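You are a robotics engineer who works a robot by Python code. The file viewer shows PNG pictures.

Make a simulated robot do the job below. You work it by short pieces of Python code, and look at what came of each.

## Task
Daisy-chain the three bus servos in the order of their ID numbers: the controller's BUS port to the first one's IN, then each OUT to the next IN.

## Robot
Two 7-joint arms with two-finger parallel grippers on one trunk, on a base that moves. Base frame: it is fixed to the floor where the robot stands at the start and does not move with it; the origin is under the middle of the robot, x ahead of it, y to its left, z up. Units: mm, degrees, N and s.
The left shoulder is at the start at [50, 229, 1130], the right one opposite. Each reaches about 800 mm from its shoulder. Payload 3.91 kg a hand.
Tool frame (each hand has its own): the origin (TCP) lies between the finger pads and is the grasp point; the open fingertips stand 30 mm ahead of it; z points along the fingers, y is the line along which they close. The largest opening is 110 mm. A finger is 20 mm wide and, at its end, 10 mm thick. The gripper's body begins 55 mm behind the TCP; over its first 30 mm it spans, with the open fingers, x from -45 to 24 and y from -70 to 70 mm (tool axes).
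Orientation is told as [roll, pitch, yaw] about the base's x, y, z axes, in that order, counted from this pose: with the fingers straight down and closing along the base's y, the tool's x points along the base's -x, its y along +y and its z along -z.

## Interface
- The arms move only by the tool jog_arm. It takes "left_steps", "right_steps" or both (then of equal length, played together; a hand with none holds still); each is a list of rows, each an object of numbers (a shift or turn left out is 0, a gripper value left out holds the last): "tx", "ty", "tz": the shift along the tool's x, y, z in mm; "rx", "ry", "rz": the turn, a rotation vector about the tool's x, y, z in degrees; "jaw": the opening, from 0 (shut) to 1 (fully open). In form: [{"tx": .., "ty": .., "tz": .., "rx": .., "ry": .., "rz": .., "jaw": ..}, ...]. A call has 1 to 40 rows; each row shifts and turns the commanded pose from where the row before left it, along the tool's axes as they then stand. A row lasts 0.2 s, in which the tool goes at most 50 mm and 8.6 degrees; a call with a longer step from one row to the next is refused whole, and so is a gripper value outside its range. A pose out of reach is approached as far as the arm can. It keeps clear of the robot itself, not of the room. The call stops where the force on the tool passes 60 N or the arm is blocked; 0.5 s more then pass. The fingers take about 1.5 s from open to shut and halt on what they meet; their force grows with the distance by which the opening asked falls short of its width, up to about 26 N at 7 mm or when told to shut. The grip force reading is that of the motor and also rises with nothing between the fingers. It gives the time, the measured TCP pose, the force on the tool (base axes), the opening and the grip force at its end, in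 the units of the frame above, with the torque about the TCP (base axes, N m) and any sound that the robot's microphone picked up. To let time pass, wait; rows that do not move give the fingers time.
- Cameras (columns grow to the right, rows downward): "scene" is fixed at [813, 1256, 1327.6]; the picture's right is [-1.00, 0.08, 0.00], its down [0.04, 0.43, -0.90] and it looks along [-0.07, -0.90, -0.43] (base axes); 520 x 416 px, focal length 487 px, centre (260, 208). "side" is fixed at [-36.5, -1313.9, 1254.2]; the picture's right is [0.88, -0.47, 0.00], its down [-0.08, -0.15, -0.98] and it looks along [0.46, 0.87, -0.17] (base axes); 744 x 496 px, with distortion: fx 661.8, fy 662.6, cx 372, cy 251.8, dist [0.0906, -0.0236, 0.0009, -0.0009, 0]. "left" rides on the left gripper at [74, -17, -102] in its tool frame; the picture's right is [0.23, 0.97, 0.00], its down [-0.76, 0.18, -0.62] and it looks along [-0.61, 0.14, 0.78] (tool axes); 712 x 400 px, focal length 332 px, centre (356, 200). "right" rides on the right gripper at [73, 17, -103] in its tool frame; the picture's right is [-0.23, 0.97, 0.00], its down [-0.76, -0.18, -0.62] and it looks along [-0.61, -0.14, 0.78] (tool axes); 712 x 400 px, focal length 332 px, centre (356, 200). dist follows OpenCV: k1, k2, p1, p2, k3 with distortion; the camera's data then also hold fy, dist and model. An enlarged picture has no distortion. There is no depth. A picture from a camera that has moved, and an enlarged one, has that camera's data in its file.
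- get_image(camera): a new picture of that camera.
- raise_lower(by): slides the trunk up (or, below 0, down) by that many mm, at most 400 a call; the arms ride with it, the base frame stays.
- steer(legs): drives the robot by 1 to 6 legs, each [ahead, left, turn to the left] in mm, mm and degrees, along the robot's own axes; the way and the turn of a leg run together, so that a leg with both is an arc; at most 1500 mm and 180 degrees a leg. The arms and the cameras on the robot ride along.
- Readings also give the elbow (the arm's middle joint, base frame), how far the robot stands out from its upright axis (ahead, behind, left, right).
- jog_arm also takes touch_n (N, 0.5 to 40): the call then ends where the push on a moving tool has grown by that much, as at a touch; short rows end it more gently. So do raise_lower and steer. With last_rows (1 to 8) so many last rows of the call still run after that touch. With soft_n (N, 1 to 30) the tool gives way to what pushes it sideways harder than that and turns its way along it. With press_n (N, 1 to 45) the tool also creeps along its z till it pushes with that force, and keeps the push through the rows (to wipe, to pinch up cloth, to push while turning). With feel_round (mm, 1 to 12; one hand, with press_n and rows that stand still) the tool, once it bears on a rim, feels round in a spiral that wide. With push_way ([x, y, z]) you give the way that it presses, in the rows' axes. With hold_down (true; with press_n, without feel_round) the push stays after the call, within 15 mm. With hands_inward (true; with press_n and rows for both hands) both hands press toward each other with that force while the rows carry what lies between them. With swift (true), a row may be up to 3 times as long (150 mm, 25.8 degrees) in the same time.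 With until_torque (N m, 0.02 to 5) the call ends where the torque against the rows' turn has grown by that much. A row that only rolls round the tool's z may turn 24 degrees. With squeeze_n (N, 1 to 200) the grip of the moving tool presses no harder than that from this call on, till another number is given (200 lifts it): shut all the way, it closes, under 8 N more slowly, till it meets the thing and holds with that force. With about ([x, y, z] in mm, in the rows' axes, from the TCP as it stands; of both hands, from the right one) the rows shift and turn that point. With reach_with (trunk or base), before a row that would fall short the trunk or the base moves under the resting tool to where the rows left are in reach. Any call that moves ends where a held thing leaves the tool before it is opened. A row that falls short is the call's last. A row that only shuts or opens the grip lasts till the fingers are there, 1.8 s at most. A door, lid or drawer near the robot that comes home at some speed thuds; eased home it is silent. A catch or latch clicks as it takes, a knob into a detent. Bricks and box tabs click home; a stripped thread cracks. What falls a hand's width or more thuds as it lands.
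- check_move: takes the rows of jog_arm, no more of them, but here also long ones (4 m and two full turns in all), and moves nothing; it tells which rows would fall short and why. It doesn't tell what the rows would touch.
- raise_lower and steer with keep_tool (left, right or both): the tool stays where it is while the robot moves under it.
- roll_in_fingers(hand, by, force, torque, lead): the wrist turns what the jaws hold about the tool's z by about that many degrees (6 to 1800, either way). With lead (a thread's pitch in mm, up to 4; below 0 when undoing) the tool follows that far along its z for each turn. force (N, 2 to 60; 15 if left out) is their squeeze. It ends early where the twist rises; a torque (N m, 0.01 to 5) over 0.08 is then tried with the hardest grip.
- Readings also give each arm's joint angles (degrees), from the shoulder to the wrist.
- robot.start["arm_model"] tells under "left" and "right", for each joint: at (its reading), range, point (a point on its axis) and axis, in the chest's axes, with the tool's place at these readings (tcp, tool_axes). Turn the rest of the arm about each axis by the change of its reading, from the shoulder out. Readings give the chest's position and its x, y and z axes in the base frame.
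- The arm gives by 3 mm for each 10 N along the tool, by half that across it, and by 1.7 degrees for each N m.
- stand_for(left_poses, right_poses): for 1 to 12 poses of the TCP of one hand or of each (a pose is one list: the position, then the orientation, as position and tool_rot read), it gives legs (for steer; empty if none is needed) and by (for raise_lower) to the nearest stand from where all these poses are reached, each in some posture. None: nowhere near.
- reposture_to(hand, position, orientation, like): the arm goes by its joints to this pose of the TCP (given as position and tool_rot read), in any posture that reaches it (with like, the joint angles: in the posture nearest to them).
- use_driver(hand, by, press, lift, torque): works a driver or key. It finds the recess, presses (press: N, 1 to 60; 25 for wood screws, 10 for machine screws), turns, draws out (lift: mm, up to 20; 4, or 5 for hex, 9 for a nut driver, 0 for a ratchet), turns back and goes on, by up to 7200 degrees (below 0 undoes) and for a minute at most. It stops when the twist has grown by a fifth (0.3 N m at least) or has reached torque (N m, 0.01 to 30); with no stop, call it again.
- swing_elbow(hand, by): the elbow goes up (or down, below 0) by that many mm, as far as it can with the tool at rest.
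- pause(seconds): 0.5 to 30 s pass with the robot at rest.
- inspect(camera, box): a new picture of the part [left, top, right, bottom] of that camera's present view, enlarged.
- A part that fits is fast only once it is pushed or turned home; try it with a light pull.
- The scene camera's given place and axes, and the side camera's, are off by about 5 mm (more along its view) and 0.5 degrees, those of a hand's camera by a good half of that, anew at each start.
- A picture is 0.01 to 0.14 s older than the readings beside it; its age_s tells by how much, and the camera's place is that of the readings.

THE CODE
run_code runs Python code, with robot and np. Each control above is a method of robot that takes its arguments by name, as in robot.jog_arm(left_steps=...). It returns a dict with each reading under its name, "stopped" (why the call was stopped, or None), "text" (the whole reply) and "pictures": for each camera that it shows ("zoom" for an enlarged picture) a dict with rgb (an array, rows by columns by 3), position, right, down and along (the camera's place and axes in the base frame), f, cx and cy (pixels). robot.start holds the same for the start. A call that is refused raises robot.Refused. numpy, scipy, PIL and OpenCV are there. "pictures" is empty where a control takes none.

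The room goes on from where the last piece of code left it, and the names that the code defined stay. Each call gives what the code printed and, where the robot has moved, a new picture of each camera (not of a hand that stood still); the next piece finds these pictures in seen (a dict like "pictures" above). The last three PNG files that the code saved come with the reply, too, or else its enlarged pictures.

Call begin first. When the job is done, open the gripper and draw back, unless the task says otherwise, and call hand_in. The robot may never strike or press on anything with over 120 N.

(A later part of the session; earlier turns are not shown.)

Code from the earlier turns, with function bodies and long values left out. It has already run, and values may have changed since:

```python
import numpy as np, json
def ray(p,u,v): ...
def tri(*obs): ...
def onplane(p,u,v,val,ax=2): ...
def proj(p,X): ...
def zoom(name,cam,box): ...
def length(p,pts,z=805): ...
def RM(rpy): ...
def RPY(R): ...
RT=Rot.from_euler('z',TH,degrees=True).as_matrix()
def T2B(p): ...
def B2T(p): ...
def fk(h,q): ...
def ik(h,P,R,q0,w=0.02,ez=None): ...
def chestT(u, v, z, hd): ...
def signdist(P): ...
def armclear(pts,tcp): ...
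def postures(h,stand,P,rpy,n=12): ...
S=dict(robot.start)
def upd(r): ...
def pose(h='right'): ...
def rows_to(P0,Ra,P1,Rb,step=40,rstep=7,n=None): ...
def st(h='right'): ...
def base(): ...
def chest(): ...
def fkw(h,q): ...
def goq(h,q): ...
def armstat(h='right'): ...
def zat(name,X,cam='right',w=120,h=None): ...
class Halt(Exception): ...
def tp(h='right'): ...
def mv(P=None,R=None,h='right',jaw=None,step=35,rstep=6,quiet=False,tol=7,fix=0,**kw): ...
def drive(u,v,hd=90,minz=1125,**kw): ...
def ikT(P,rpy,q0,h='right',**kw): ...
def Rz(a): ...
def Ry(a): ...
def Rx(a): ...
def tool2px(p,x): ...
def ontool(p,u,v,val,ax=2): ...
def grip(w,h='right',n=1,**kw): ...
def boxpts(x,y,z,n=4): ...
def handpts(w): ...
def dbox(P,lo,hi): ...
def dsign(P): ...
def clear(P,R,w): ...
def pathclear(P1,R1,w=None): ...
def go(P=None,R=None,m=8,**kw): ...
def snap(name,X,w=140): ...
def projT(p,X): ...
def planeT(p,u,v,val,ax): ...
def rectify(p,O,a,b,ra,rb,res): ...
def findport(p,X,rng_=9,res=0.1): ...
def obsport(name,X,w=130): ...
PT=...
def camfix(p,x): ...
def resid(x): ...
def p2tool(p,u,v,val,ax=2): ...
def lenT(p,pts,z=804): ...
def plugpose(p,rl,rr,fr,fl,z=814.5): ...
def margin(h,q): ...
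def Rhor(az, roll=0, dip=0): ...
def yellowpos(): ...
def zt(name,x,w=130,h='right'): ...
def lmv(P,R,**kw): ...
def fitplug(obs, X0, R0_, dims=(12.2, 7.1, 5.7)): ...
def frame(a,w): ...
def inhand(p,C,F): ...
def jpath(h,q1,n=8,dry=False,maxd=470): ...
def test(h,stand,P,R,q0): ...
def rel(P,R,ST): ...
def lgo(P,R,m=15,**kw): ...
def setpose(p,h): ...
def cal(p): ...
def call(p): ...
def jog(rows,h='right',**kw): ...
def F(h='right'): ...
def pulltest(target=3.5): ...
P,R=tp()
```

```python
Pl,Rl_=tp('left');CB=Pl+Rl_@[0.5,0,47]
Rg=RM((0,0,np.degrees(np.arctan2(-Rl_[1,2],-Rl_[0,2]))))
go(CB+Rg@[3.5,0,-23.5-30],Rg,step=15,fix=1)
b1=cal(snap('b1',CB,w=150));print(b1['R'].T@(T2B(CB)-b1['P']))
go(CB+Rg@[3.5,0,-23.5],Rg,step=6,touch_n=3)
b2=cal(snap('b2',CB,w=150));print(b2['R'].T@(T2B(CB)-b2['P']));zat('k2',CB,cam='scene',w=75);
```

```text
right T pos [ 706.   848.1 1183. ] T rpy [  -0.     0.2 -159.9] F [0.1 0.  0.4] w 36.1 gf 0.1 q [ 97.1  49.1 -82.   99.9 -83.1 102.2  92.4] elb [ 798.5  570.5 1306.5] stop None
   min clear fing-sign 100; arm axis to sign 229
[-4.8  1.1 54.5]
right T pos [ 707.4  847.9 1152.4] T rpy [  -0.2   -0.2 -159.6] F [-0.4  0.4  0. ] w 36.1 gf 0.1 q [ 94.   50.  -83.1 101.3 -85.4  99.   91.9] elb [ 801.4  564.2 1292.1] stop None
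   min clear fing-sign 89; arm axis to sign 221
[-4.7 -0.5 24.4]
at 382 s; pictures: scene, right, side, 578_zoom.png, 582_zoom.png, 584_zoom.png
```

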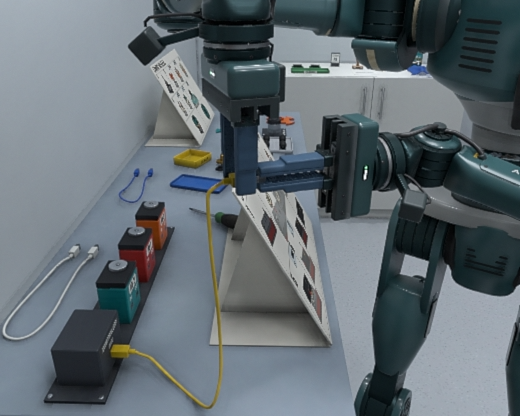

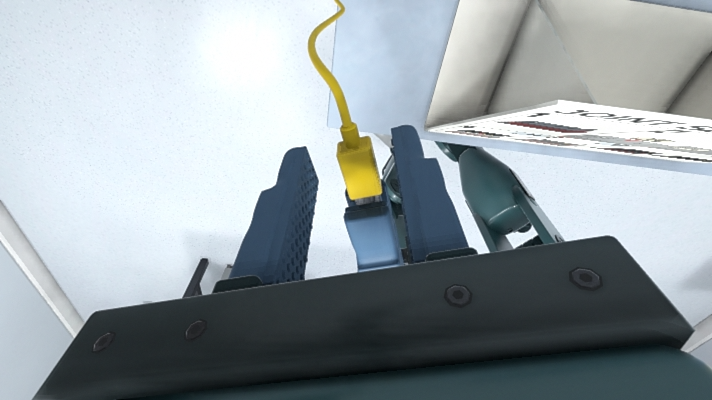

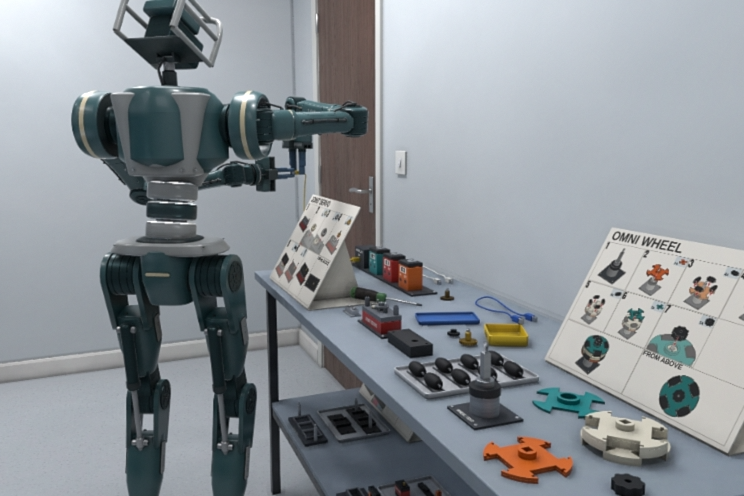

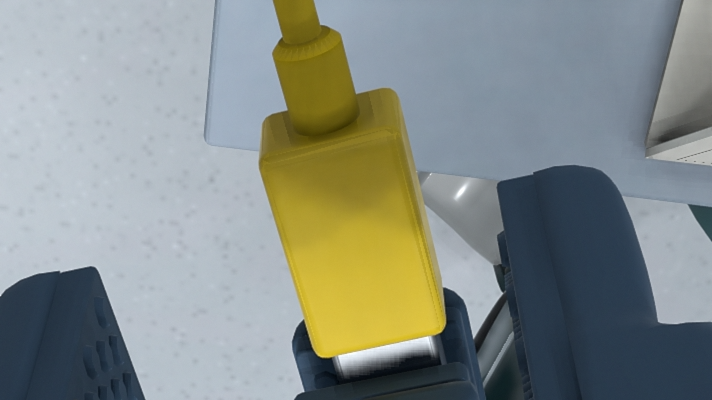

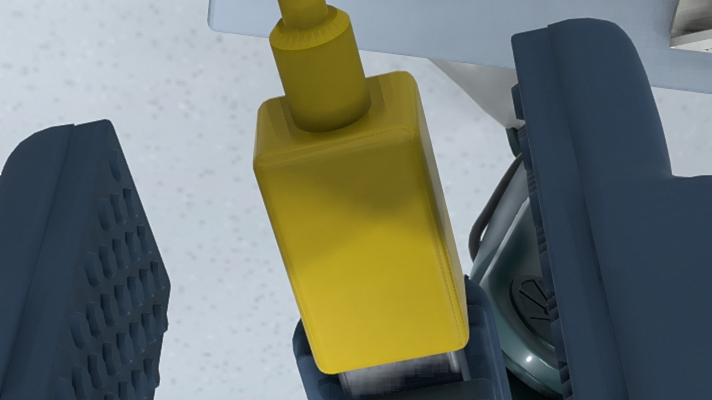

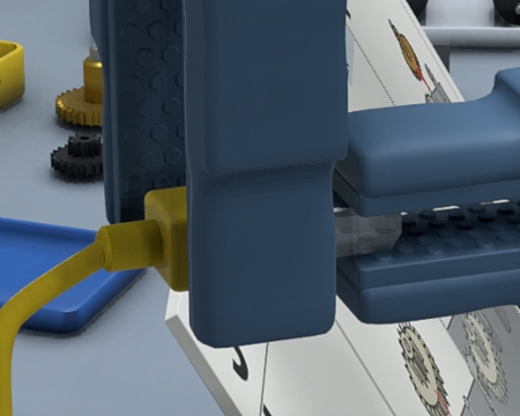

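```python
DIMS=np.array((12.2,7.1,5.7))*0.982
SG=[(-1,-1,-1),(-1,-1,1),(-1,1,1),(-1,1,-1),(1,-1,1),(1,1,1)]
def heldpose(p,pts):
    P,R=B2T(p['P']),RT.T@p['R'];F0=np.column_stack([-R[:,0],R[:,1],-R[:,2]])
    L=[(s_,q_) for s_,q_ in zip(SG,pts) if q_ is not None]
    C,F_=fitplug([(p,L)],P+R@[-3,0,24],F0,dims=DIMS);return inhand(p,C,F_)
c,f=heldpose(b2,[(261,102),(255,167),(416,139),(412,71),(322,374),(467,345)])
jog([{'ty':float(c[1]),'tx':float(c[0]+3)},{}])
grip(20);grip(0,n=3);st('left')
b3=cal(zt('b3',(-5,0,24),w=150))
```

```text
rms px 1.4 centre [ 705.8  843.  1129.9] off []
in hand [-2.7  2.7 23.2] axis [-0.999, 0.008, 0.052] pitch 3.0
right T pos [ 707.2  842.7 1152.6] T rpy [  -0.2   -0.1 -159.6] F [ 0.4 -0.3  0.8] w 36.1 gf 0.1 q [ 93.9  50.6 -83.  102.  -85.3  99.   92.1] elb [ 800.2  562.2 1294.6] stop None
["right joints allow a turn about the tool's z of: [80.0, -260.0]"]
right T pos [ 707.1  842.8 1152.6] T rpy [  -0.2   -0.3 -159.7] F [ 0.4 -0.1 -0.7] w 19.9 gf 0.0 q [ 93.9  50.6 -83.  102.  -85.3  99.   92.1] elb [ 800.2  562.2 1294.6] stop None
right T pos [ 707.1  843.1 1152.6] T rpy [  -0.3   -0.3 -159.7] F [-0.5  1.3  0.6] w 14.1 gf 25.6 q [ 93.9  50.6 -83.  102.  -85.3  99.   92.1] elb [ 800.2  562.2 1294.6] stop None
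left T pos [ 657.8  828.3 1128.3] T rpy [ 90.    0.1 -69.9] F [-0.1 -1.2 -0.6] w 7.0 gf 25.7 q [ 50.9   1.7 -84.6 103.4 -30.  -56.2 -14. ] elb [ 230.7  922.2 1082.1] stop None
at 385 s; pictures: scene, right, side, 590_zoom.png
```

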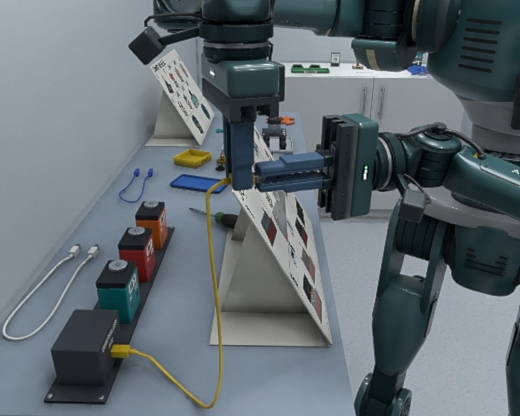

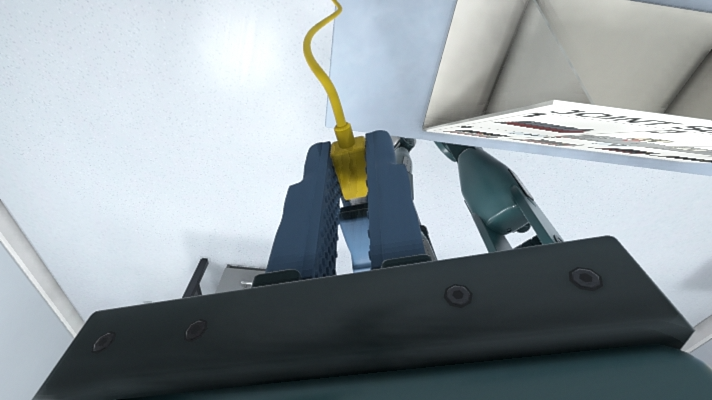

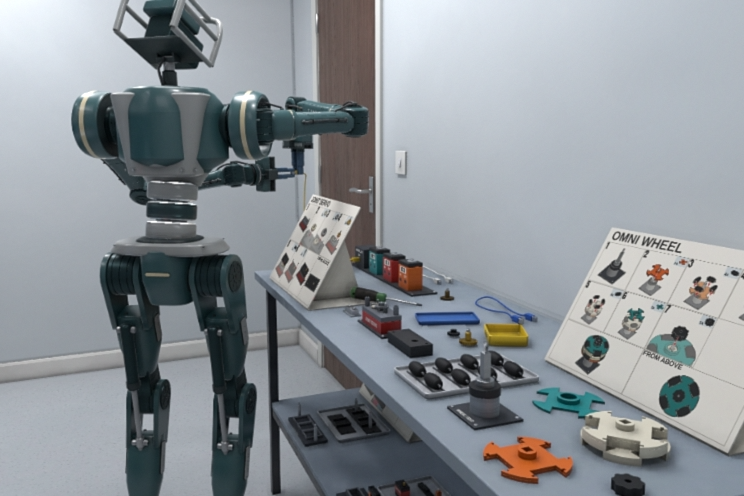

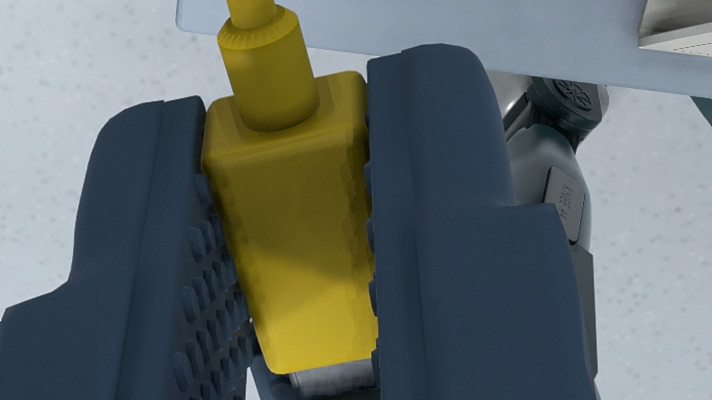

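```python
grip(28,h='left')
Pl,Rl_=tp('left');lgo(Pl-Rl_[:,2]*50,Rl_,step=10)
lgo((470,900,1130),Rhor(35,70))
go((830,770,1150),(0,0,-90),step=15,rstep=5)
go((860,700,1110),(0,0,0),step=15,rstep=5)
P,R=tp();k0=zat('k0',P+R@[-5,0,22]+[6,0,-4],cam='scene',w=70)
print([projT(k0,P+R@np.array(x,float))[0] for x in [(-10,17,30),(10,17,30),(-30,6,24),(-15,6,24)]])
```

```text
left T pos [ 657.8  828.5 1128.3] T rpy [ 90.    0.1 -69.8] F [-0.2 -0.8  0.5] w 27.9 gf 0.0 q [ 50.9   1.7 -84.6 103.4 -30.  -56.2 -14. ] elb [ 230.7  922.2 1082.1] stop None
left T pos [ 612.8  812.7 1129.7] T rpy [ 89.9   0.2 -69.8] F [ 0.5  0.1 -0.1] w 27.9 gf 0.0 q [ 48.    7.  -86.2 114.4 -31.7 -61.4 -16.4] elb [ 201.8  926.7 1067.8] stop None
   left clear 88 arm 286
left T pos [ 469.3  901.5 1130. ] T rpy [ 89.7 -20.1 -55.2] F [-0.6 -0.1 -0.6] w 27.9 gf 0.0 q [ 35.4  31.4 -76.8 135.4 -38.2 -66.5   1. ] elb [  57.1  931.8 1055.2] stop None
   left clear 111 arm 393
right T pos [ 831.3  770.5 1149.5] T rpy [ -0.3  -0.1 -89.9] F [0.2 0.4 0.5] w 14.0 gf 25.9 q [ 94.1  66.8 -84.1  95.5 -87.2  99.6  -0.5] elb [ 811.1  476.5 1288.7] stop None
   min clear fing-sign 78; arm axis to sign 217
right T pos [ 860.   700.7 1110.6] T rpy [ 0.2 -0.2  0.1] F [ 0.4 -0.1  0.1] w 14.0 gf 25.7 q [ 86.7  79.8 -82.  101.5 -89.8  94.5 -97.8] elb [ 798.8  407.1 1272.7] stop None
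   min clear fing-sign 100; arm axis to sign 207
[array([243.6, 258.6]), array([351.5, 259.9]), array([149. , 205.7]), array([229. , 206.6])]
at 396 s; pictures: scene, right, left, side, 602_zoom.png
```

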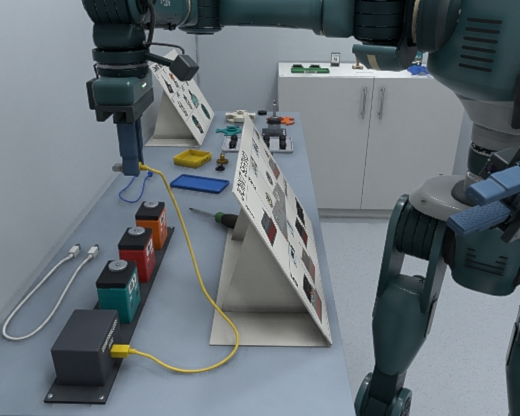

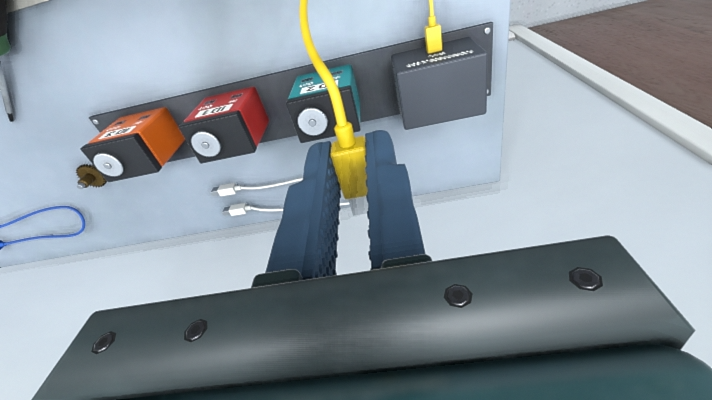

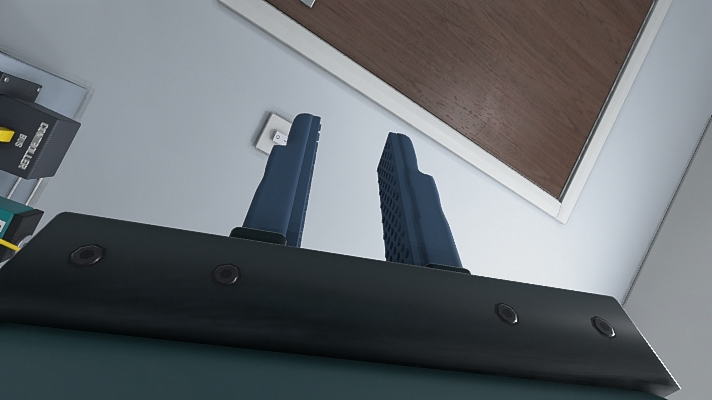

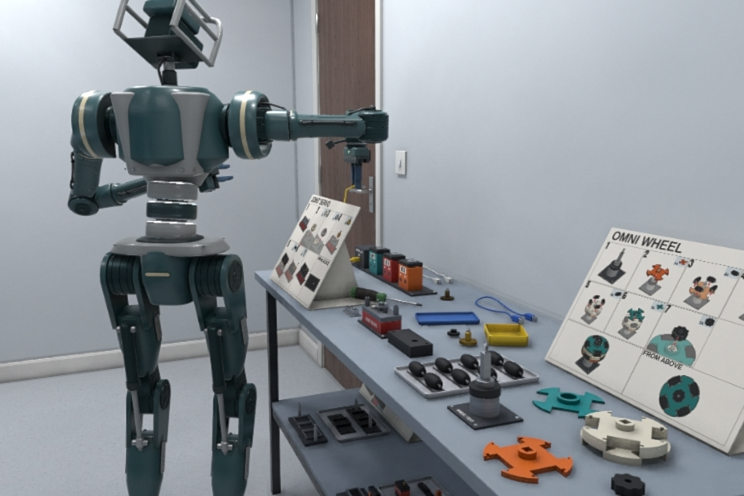

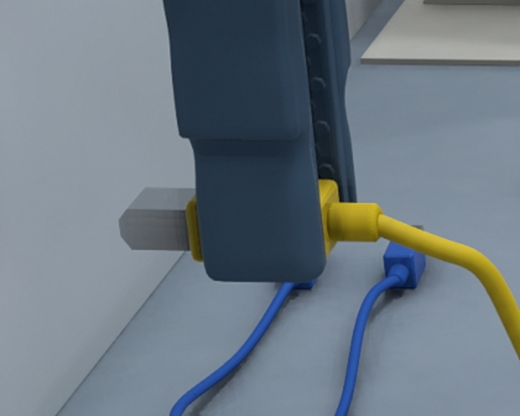

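```python
go((858,570,990),(0,0,-0.7),step=15)
go((850,552,900),(0,0,-0.7),step=12)
def portview(name,w=130):
    p=cal(snap('tmp',PT[name],w=w));uv,C,sc_,s_=findport(p,PT[name]);print(name,C,round(float(sc_),2),round(s_,2));return p,uv
go((852,552,857),(0,0,-0.7),step=10,m=5,fix=1)
o1=portview('1out')
k1=cal(zt('k1',(-30,0,24),w=130));k2=zat('k2',(885,552,828),cam='scene',w=70)
```

```text
right T pos [858.  569.5 990.7] T rpy [-0.3 -0.3 -0.6] F [-0.2  0.1  0.1] w 14.0 gf 25.9 q [  72.   100.3  -92.2  111.4  -94.9   70.5 -107. ] elb [ 752.7  307.5 1281.4] stop None
   min clear cam-sign 26; arm axis to sign 169
right T pos [849.4 552.6 899.9] T rpy [ 0.2  0.3 -1. ] F [ 0.1 -0.2 -0.4] w 14.0 gf 26.0 q [  63.1   95.3 -101.   106.   -99.    53.  -105.2] elb [ 764.2  328.4 1275.1] stop None
   min clear cam-sign 20; arm axis to sign 120
right T pos [850.2 552.9 856.3] T rpy [-0.2  0.2 -0.5] F [ 0.9 -0.3  0. ] w 14.0 gf 26.2 q [  59.1   89.6 -103.8  100.2 -100.2   46.5 -104.2] elb [ 776.   351.9 1256.8] stop None
   min clear body-servos 15; arm axis to sign 109
1out [894.9 528.9 834.3] 0.21 1.06
at 403 s; pictures: scene, right, side, 612_zoom.png, 614_zoom.png, 616_zoom.png
```

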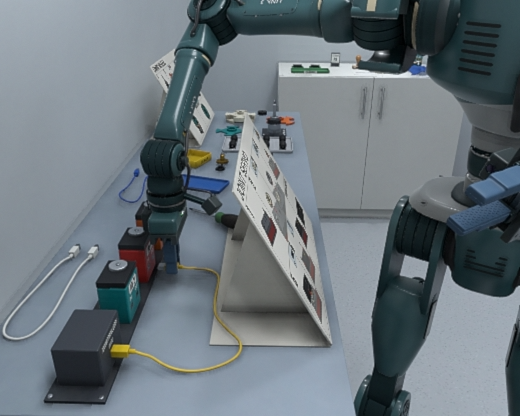

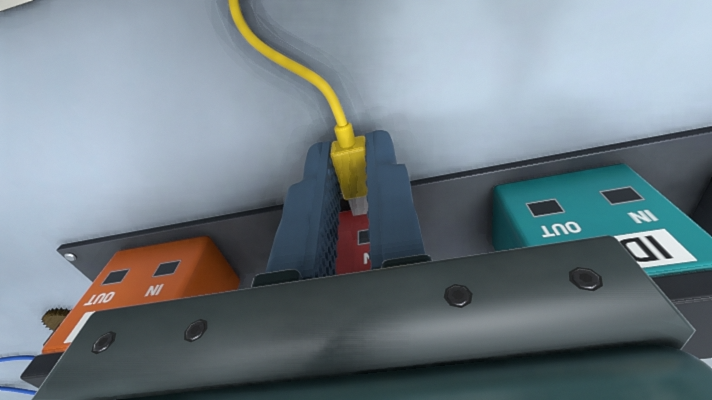

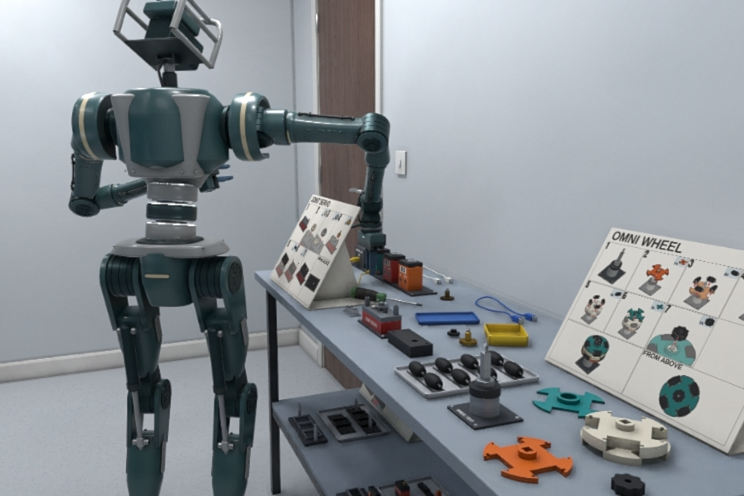

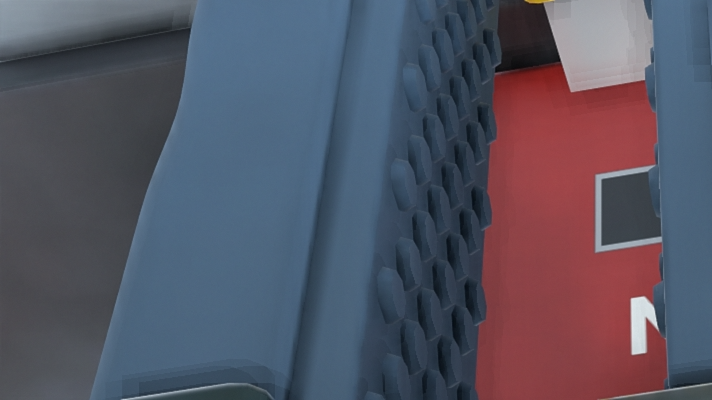

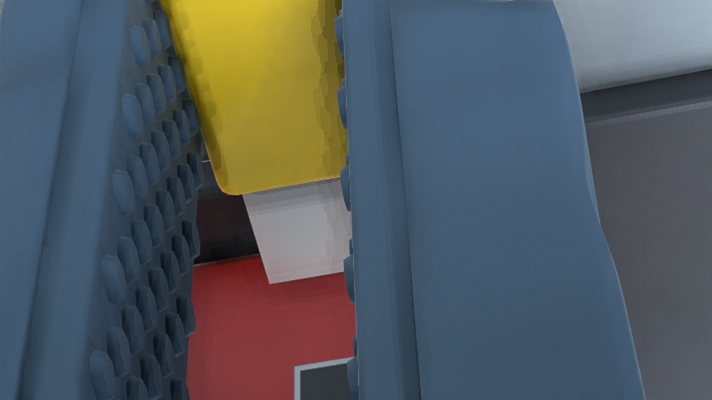

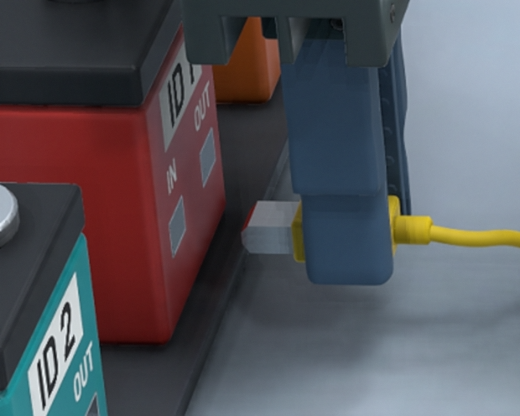

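```python
def portoff(ph,ps,nose_h,nose_s,top_h,top_s,zc=24):
    # nose_h: nose's front-left top corner in hand cam; nose_s: same corner in scene; top_*: port frame's top corner on the same side
    N=p2tool(ph,*nose_h,zc-4.1);P,R=B2T(ph['P']),RT.T@ph['R']
    off=np.array(nose_s)-projT(ps,P+R@N)[0]
    X,e=tri((ps,*(np.array(top_s)-off)),(ph,*top_h));Xt=R.T@(B2T(X)-P)
    d=(Xt+[0,7.35,5.35])-(N+[0,6.0,4.1]);print('nose corner',N,'port corner',B2T(X),Xt,'err',e,'=> move in tool',d);return d
d=portoff(o1[0],k2,(571,92),(257,201),(595,252),(182,196),24.2)
```

```text
nose corner [-26.4  -5.8  20.1] port corner [898.1 544.5 838. ] [-46.4  -8.1  20.3] err [0.2 0.2] => move in tool [-20.   -0.9   1.5]
at 403 s; pictures: none, as the robot has not moved
```

```python
jog([{'tx':-4,'ty':-0.3,'tz':0.5}]*3+[{},{}])
k1=cal(zt('k1',(-30,0,24),w=120));k2=zat('k2',(890,552,828),cam='scene',w=70)
```

```text
right T pos [861.8 552.1 855.2] T rpy [-0.2  0.2 -0.5] F [0.4 0.7 0.2] w 14.0 gf 25.8 q [  59.    89.  -103.4   97.5  -98.    46.4 -107.2] elb [ 776.3  354.  1256.4] stop None
["right joints allow a turn about the tool's z of: [280.0, -60.0]"]
at 404 s; pictures: scene, right, side, 620_zoom.png, 622_zoom.png
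```

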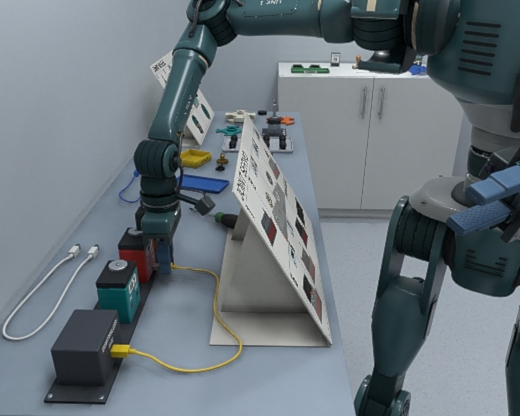

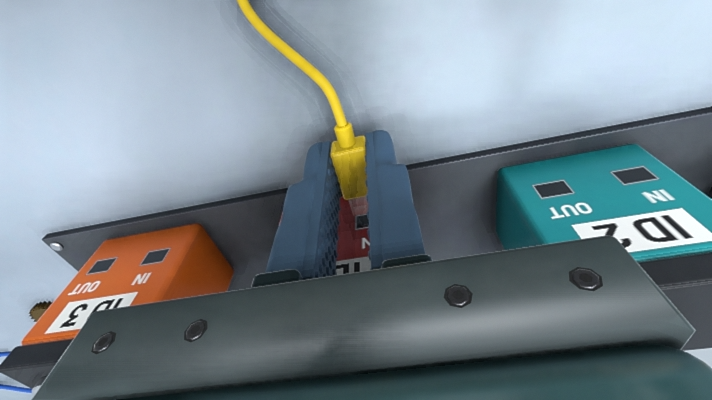

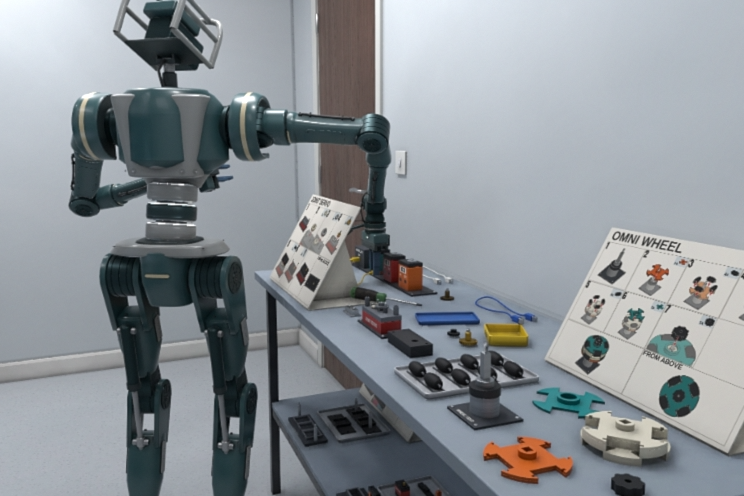

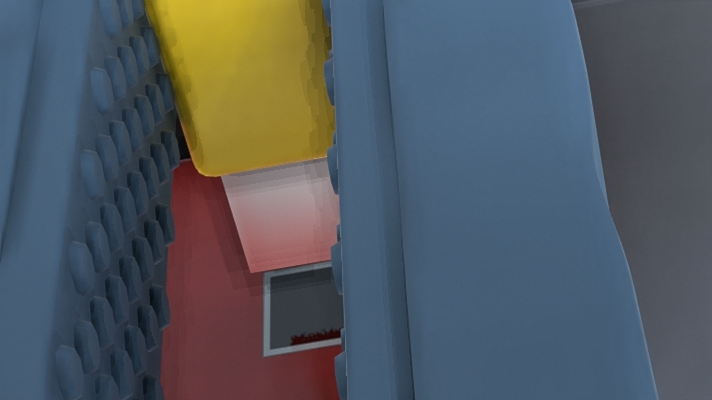

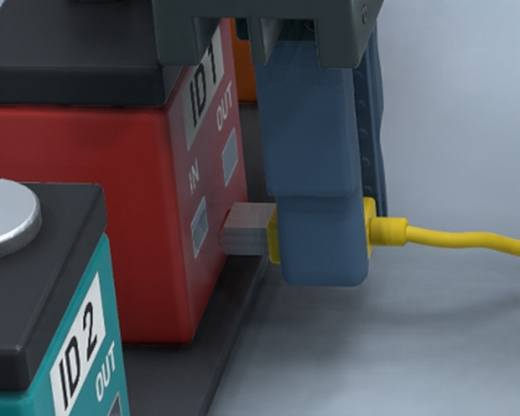

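```python
d=portoff(k1,k2,(250,273),(234,202),(263,356),(204,195),24.2)
jog([{'tx':-2,'ty':float(np.clip(d[1],-1.5,1.5)),'tz':float(np.clip(d[2],-1.5,1.5))},{}])
r=jog([{'tx':-1.2}]*14,touch_n=8)
k1=cal(zt('k1',(-20,0,24),w=130));k2=zat('k2',(890,552,828),cam='scene',w=70)
```

```text
nose corner [-26.4  -5.9  20.1] port corner [896.3 544.9 837.5] [-34.2  -6.5  18.6] err [0. 0.] => move in tool [-7.8  0.7 -0.2]
right T pos [864.5 553.2 855.2] T rpy [-0.2  0.2 -0.5] F [-0.5 -0.3  0.2] w 14.0 gf 25.7 q [  59.1   88.8 -103.3   97.   -97.6   46.5 -107.5] elb [ 775.7  356.7 1254.9] stop None
["right joints allow a turn about the tool's z of: [280.0, -60.0]"]
right T pos [875.6 551.6 854.9] T rpy [-0.2  0.3 -0.5] F [-1.2  0.3  1.4] w 14.0 gf 26.3 q [  59.    88.2 -102.6   94.2  -95.2   46.9 -110.7] elb [ 780.   355.5 1253. ] stop stopped in row 14 (right hand): the force on the tool changed by as much as was asked; the commanded pose now lies on the row's line, as far along as the tool got
["right joints allow a turn about the tool's z of: [280.0, -60.0]", "stopped in row 14 (right hand): the force on the tool changed by as much as was asked; the commanded pose now lies on the row's line, as far along as the tool got"]
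at 408 s; pictures: scene, right, side, 627_zoom.png, 629_zoom.png
```

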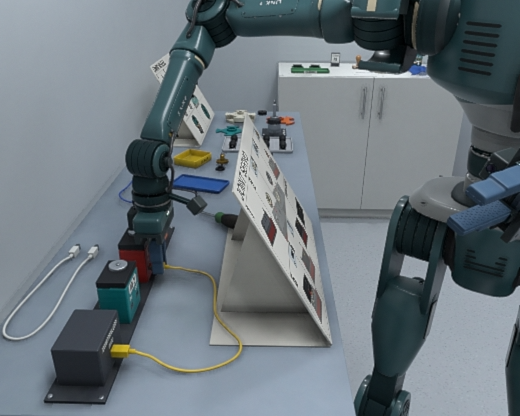

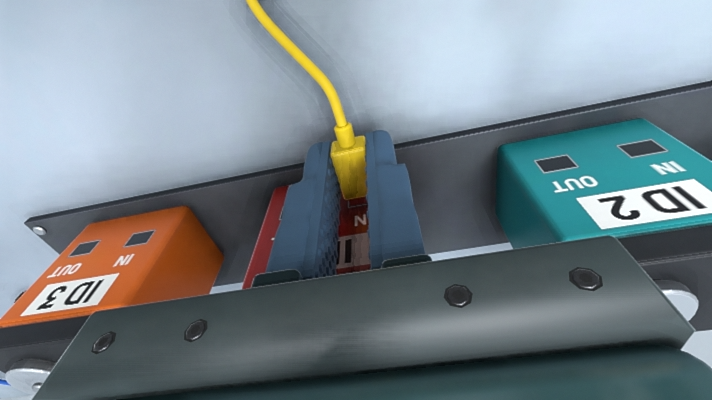

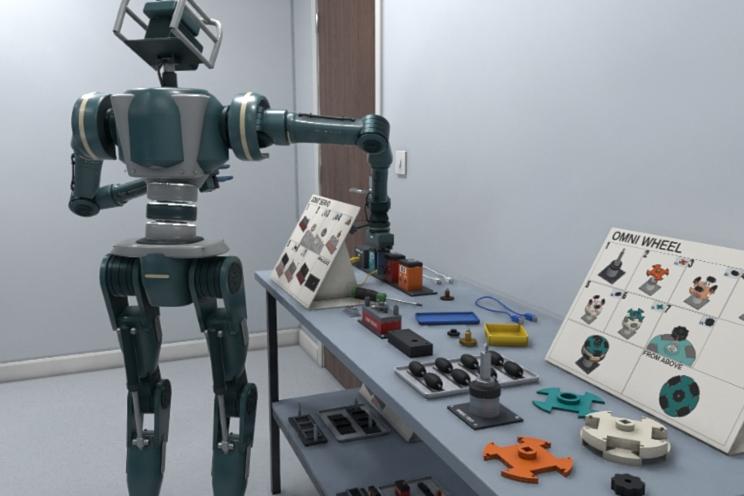

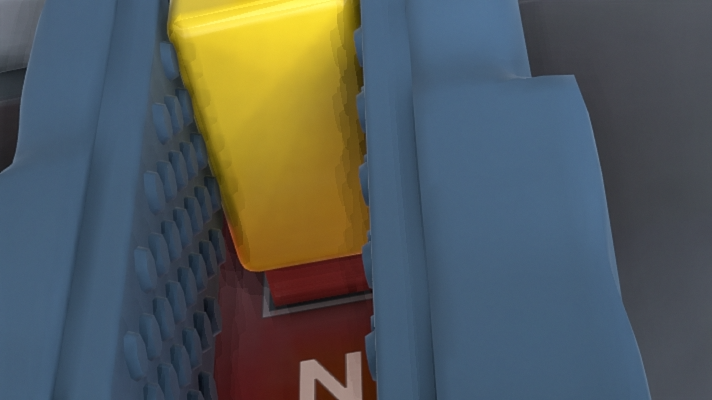

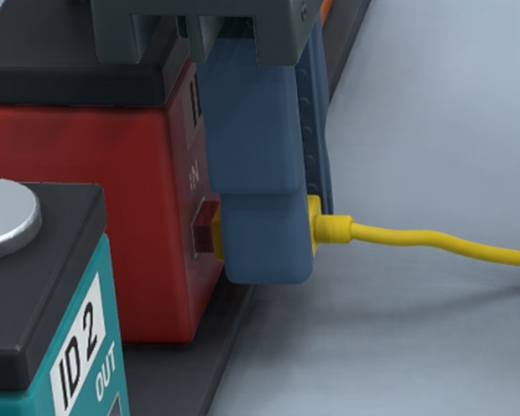

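```python
r=jog([{}]*14,press_n=20,push_way=[-1,0,0])
k2=zat('k2',(890,552,828),cam='scene',w=70)
if 'snap' in r['text']: pulltest()
k1=cal(zt('k1',(-15,0,24),w=130));
```

```text
right T pos [882.7 551.7 855.8] T rpy [-0.4  1.4 -0.4] F [-21.1   0.2   4.5] w 14.0 gf 26.0 q [  58.9   87.2 -102.1   91.4  -91.5   48.  -114.8] elb [ 780.3  362.1 1250. ] stop None
["right joints allow a turn about the tool's z of: [280.0, -50.0]", 'heard: snap']
start [-21.3   0.8   6.2] 882.7
3.0 [-14.7  -0.1   3.6] [882.7 551.8 855.8]
3.0 [-9.8  1.2  3.1] [882.4 551.6 855.5]
3.0 [-4.3  0.2  1.9] [882.2 551.6 855.4]
2.5 [-0.5  2.8  2.8] [882.6 551.7 855.9]
1.4 [4.  2.8 1.9] [882.5 551.7 855.8]
at 416 s; pictures: scene, right, side, 633_zoom.png, 641_zoom.png
```

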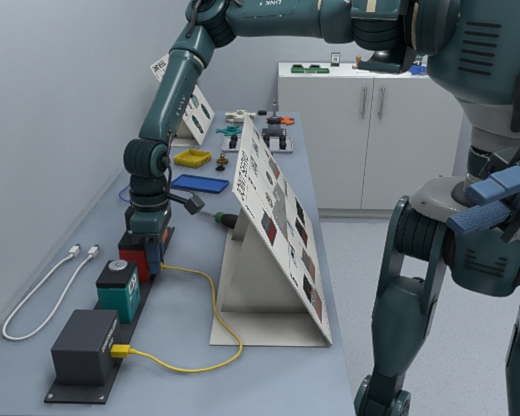

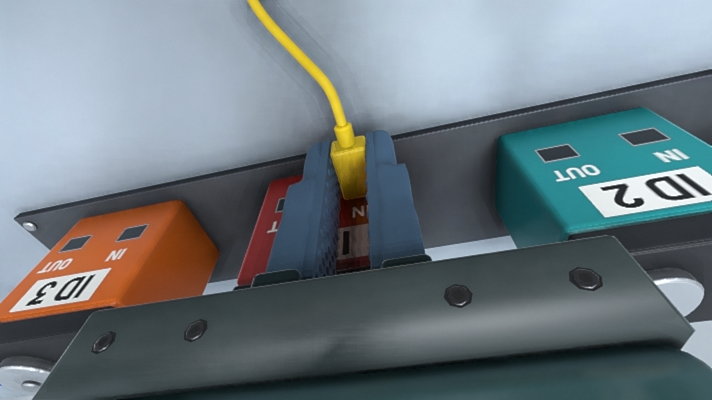

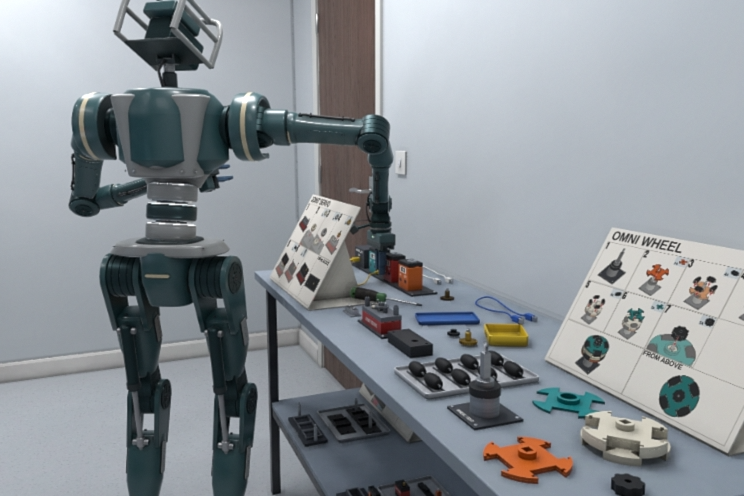

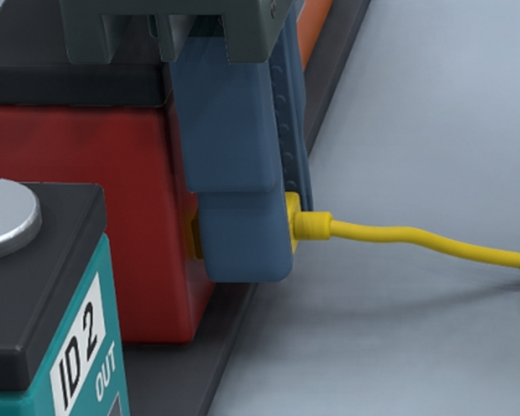

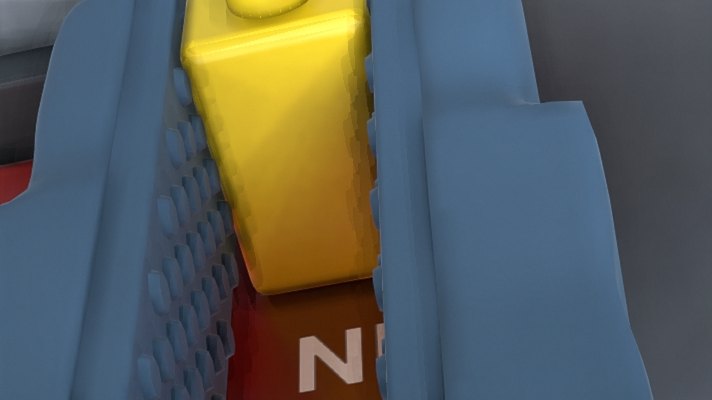

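```python
def letgo(w=22):
    jog([{'tx':-1.5},{}]);grip(w)
    P,R=tp();go(P+[-4,0,40],R,step=8,m=2)
letgo()
k1=cal(snap('k1',(885,545,832),w=170))
go((870,580,1020),(0,0,0),step=20)
go((870,640,1150),(0,0,-20),step=25)
drive(290,-40,60)
```

```text
right T pos [882.5 551.7 855.9] T rpy [ 0.2  0.  -0.6] F [ 2.2  3.  -0.8] w 14.0 gf 26.0 q [  58.3   88.2 -101.9   93.4  -94.3   46.4 -112.1] elb [ 779.   356.  1252.9] stop None
["right joints allow a turn about the tool's z of: [280.0, -60.0]"]
right T pos [881.  549.9 855.9] T rpy [-0.2 -0.1 -0.8] F [-0.5  0.2 -0.3] w 22.0 gf 0.1 q [  58.3   88.  -101.9   93.4  -94.7   46.8 -111.4] elb [ 779.   356.  1252.9] stop None
right T pos [876.9 551.7 894.5] T rpy [-0.2 -0.1 -0.8] F [-0.5  0.5 -0.6] w 22.0 gf 0.1 q [  60.6   93.1  -98.1   99.3  -95.3   53.  -110.7] elb [ 770.7  334.9 1265.2] stop None
   min clear fing-servos 6; arm axis to sign 138
right T pos [ 869.5  579.6 1020.7] T rpy [0.  0.3 0.1] F [-0.8  0.2 -0.3] w 22.0 gf 0.1 q [  67.9   99.6  -82.4  109.3  -91.1   75.5 -109.5] elb [ 752.3  313.1 1286. ] stop None
   min clear fing-servos 11; arm axis to sign 197
right T pos [ 870.8  640.4 1150.7] T rpy [  0.1   0.  -19.9] F [ 1.4  0.8 -0.7] w 22.0 gf 0.1 q [ 77.3  88.9 -64.5 104.4 -87.  102.3 -83.9] elb [ 782.8  360.2 1276.1] stop None
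   min clear cam-sign 53; arm axis to sign 206
base T [292.8 -14.7] hd 60.800000000000004 chest [ 292.4  -15.7 1270.9] travel [-492.0, 11.0] out [428.0, 295.0, 435.0, 593.0]
right T pos [ 887.4   65.2 1150.9] T rpy [  0.1  -0.1 -19.7] F [ 0.2 -0.3  0. ] w 22.0 gf 0.1 q [ 77.2  88.9 -64.5 104.4 -87.  102.2 -84. ] elb [ 799.3 -215.7 1275.1] stop stopped in leg 1: the robot was blocked (the scanner: something stands in the base's way); the commanded pose is now the measured one
Traceback (most recent call last):
  File "code89", line 9, in <module>
    drive(290,-40,60)
    ~~~~~^^^^^^^^^^^^
  File "code22", line 33, in drive
    if r['stopped']: raise Halt(r['stopped'])
                     ^^^^^^^^^^^^^^^^^^^^^^^^
Halt: stopped in leg 1: the robot was blocked (the scanner: something stands in the base's way); the commanded pose is now the measured one
at 430 s; pictures: scene, right, left, side, 648_zoom.png
```

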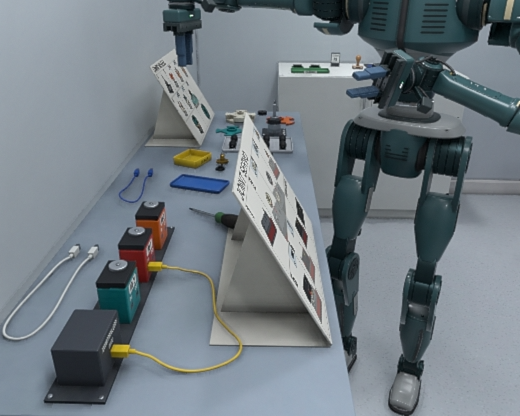

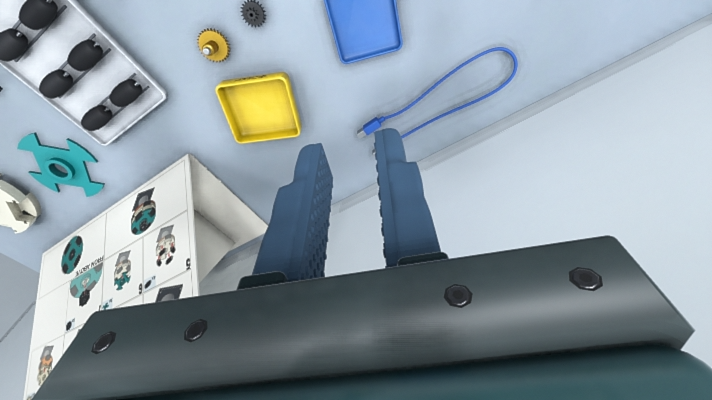

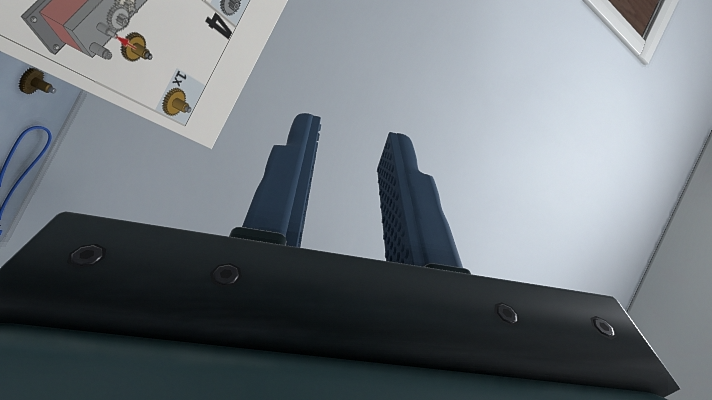

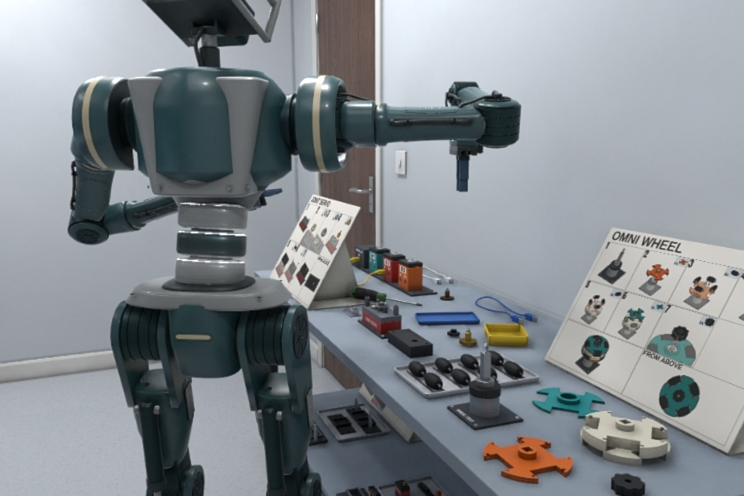

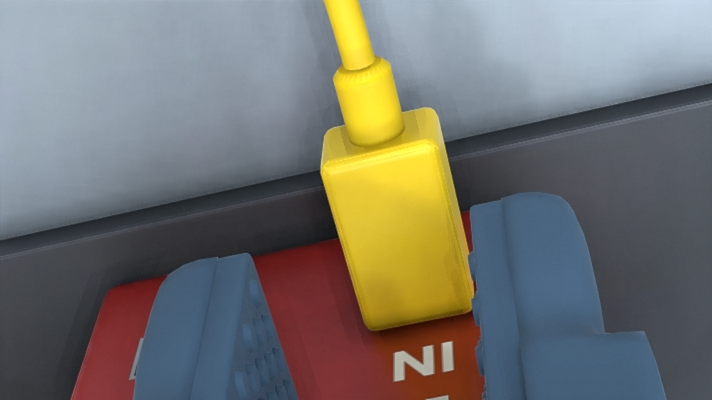

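```python
drive(278,-15,60.8)
go((980,60,1020),(0,0,-90),jaw=0.25)
go((1019,45,875),(0,0,-90),step=20)
p=cal(snap('a1',(1025,12,808),w=160))
```

```text
base T [275.3 -13.6] hd 60.300000000000004 chest [ 277.   -15.4 1272.1] travel [-492.0, 11.0] out [428.0, 295.0, 435.0, 593.0]
right T pos [ 872.4   64.7 1150.7] T rpy [  0.1  -0.1 -19.7] F [ 0.7 -0.  -0.3] w 22.0 gf 0.1 q [ 77.2  88.9 -64.5 104.4 -87.  102.2 -84. ] elb [ 785.3 -215.4 1271.8] stop None
right T pos [ 979.3   61.2 1019. ] T rpy [ -0.4  -0.1 -90.2] F [-0.4 -0.7  0.6] w 27.9 gf 0.0 q [ 64.4  80.  -70.9  76.  -92.4  83.3 -33.9] elb [ 799.9 -175.9 1245.9] stop None
   min clear body-wall 83; arm axis to sign 388
right T pos [1020.9   45.1  877.6] T rpy [  0.4   0.3 -90. ] F [0.3 0.5 0.1] w 27.9 gf 0.1 q [ 54.2  66.7 -78.2  49.4 -86.3  64.4 -49. ] elb [ 798.3 -121.1 1194.1] stop None
   min clear body-wall 44; arm axis to sign 396
at 436 s; pictures: scene, right, left, side, 661_zoom.png
```

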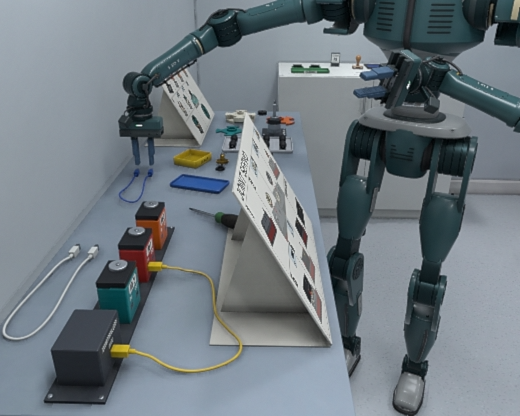

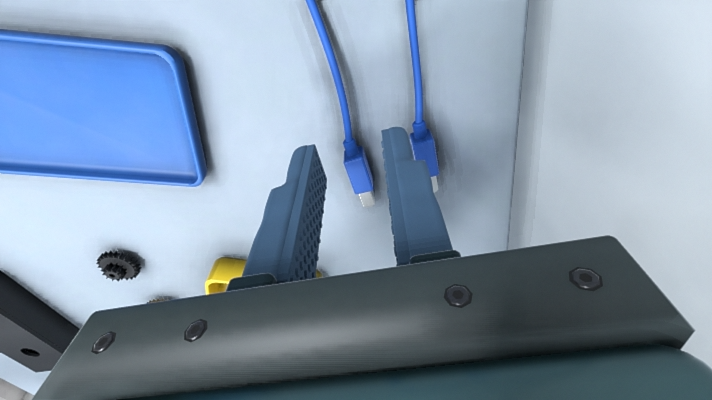

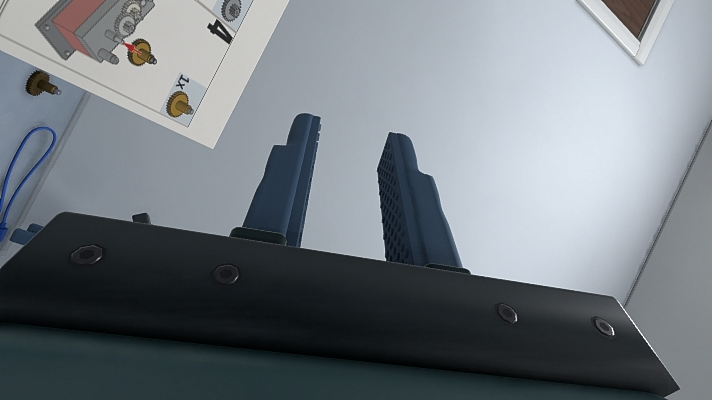

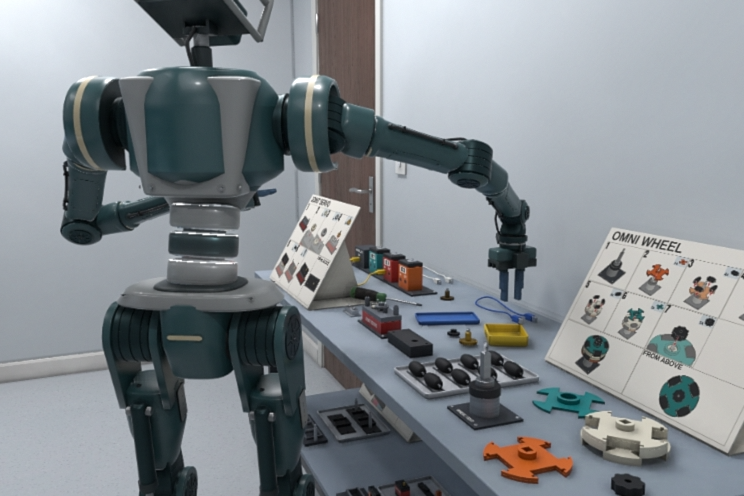

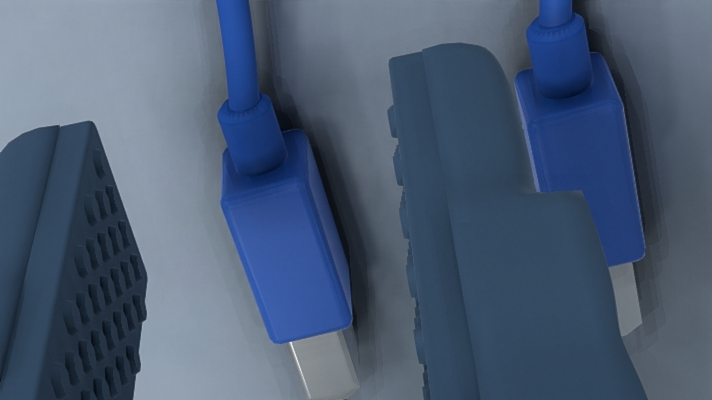

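```python
c,yaw=plugpose(p,(221,204),(306,181),(352,325),(274,344),z=814)
Rg=RM((0,0,yaw));G=np.array([c[0],c[1],832.])+Rg[:,0]*3
go(G+[0,0,18],Rg,fix=1,quiet=True)
go(G,Rg,step=5,touch_n=3)
p=cal(zt('a1',(-3,0,24),w=160))
```

```text
centre [1017.3   11.8  814. ] len 24.0 width 11.5 yaw -86.3
right T pos [1017.7   13.2  829.9] T rpy [  0.   -0.1 -86.3] F [-0.8 -0.9  2.3] w 27.8 gf 0.1 q [ 47.3  64.4 -77.8  43.2 -81.8  59.  -58.8] elb [ 794.  -116.1 1170.7] stop None
   min clear body-wall 43; arm axis to sign 411
at 439 s; pictures: scene, right, side, 669_zoom.png
```

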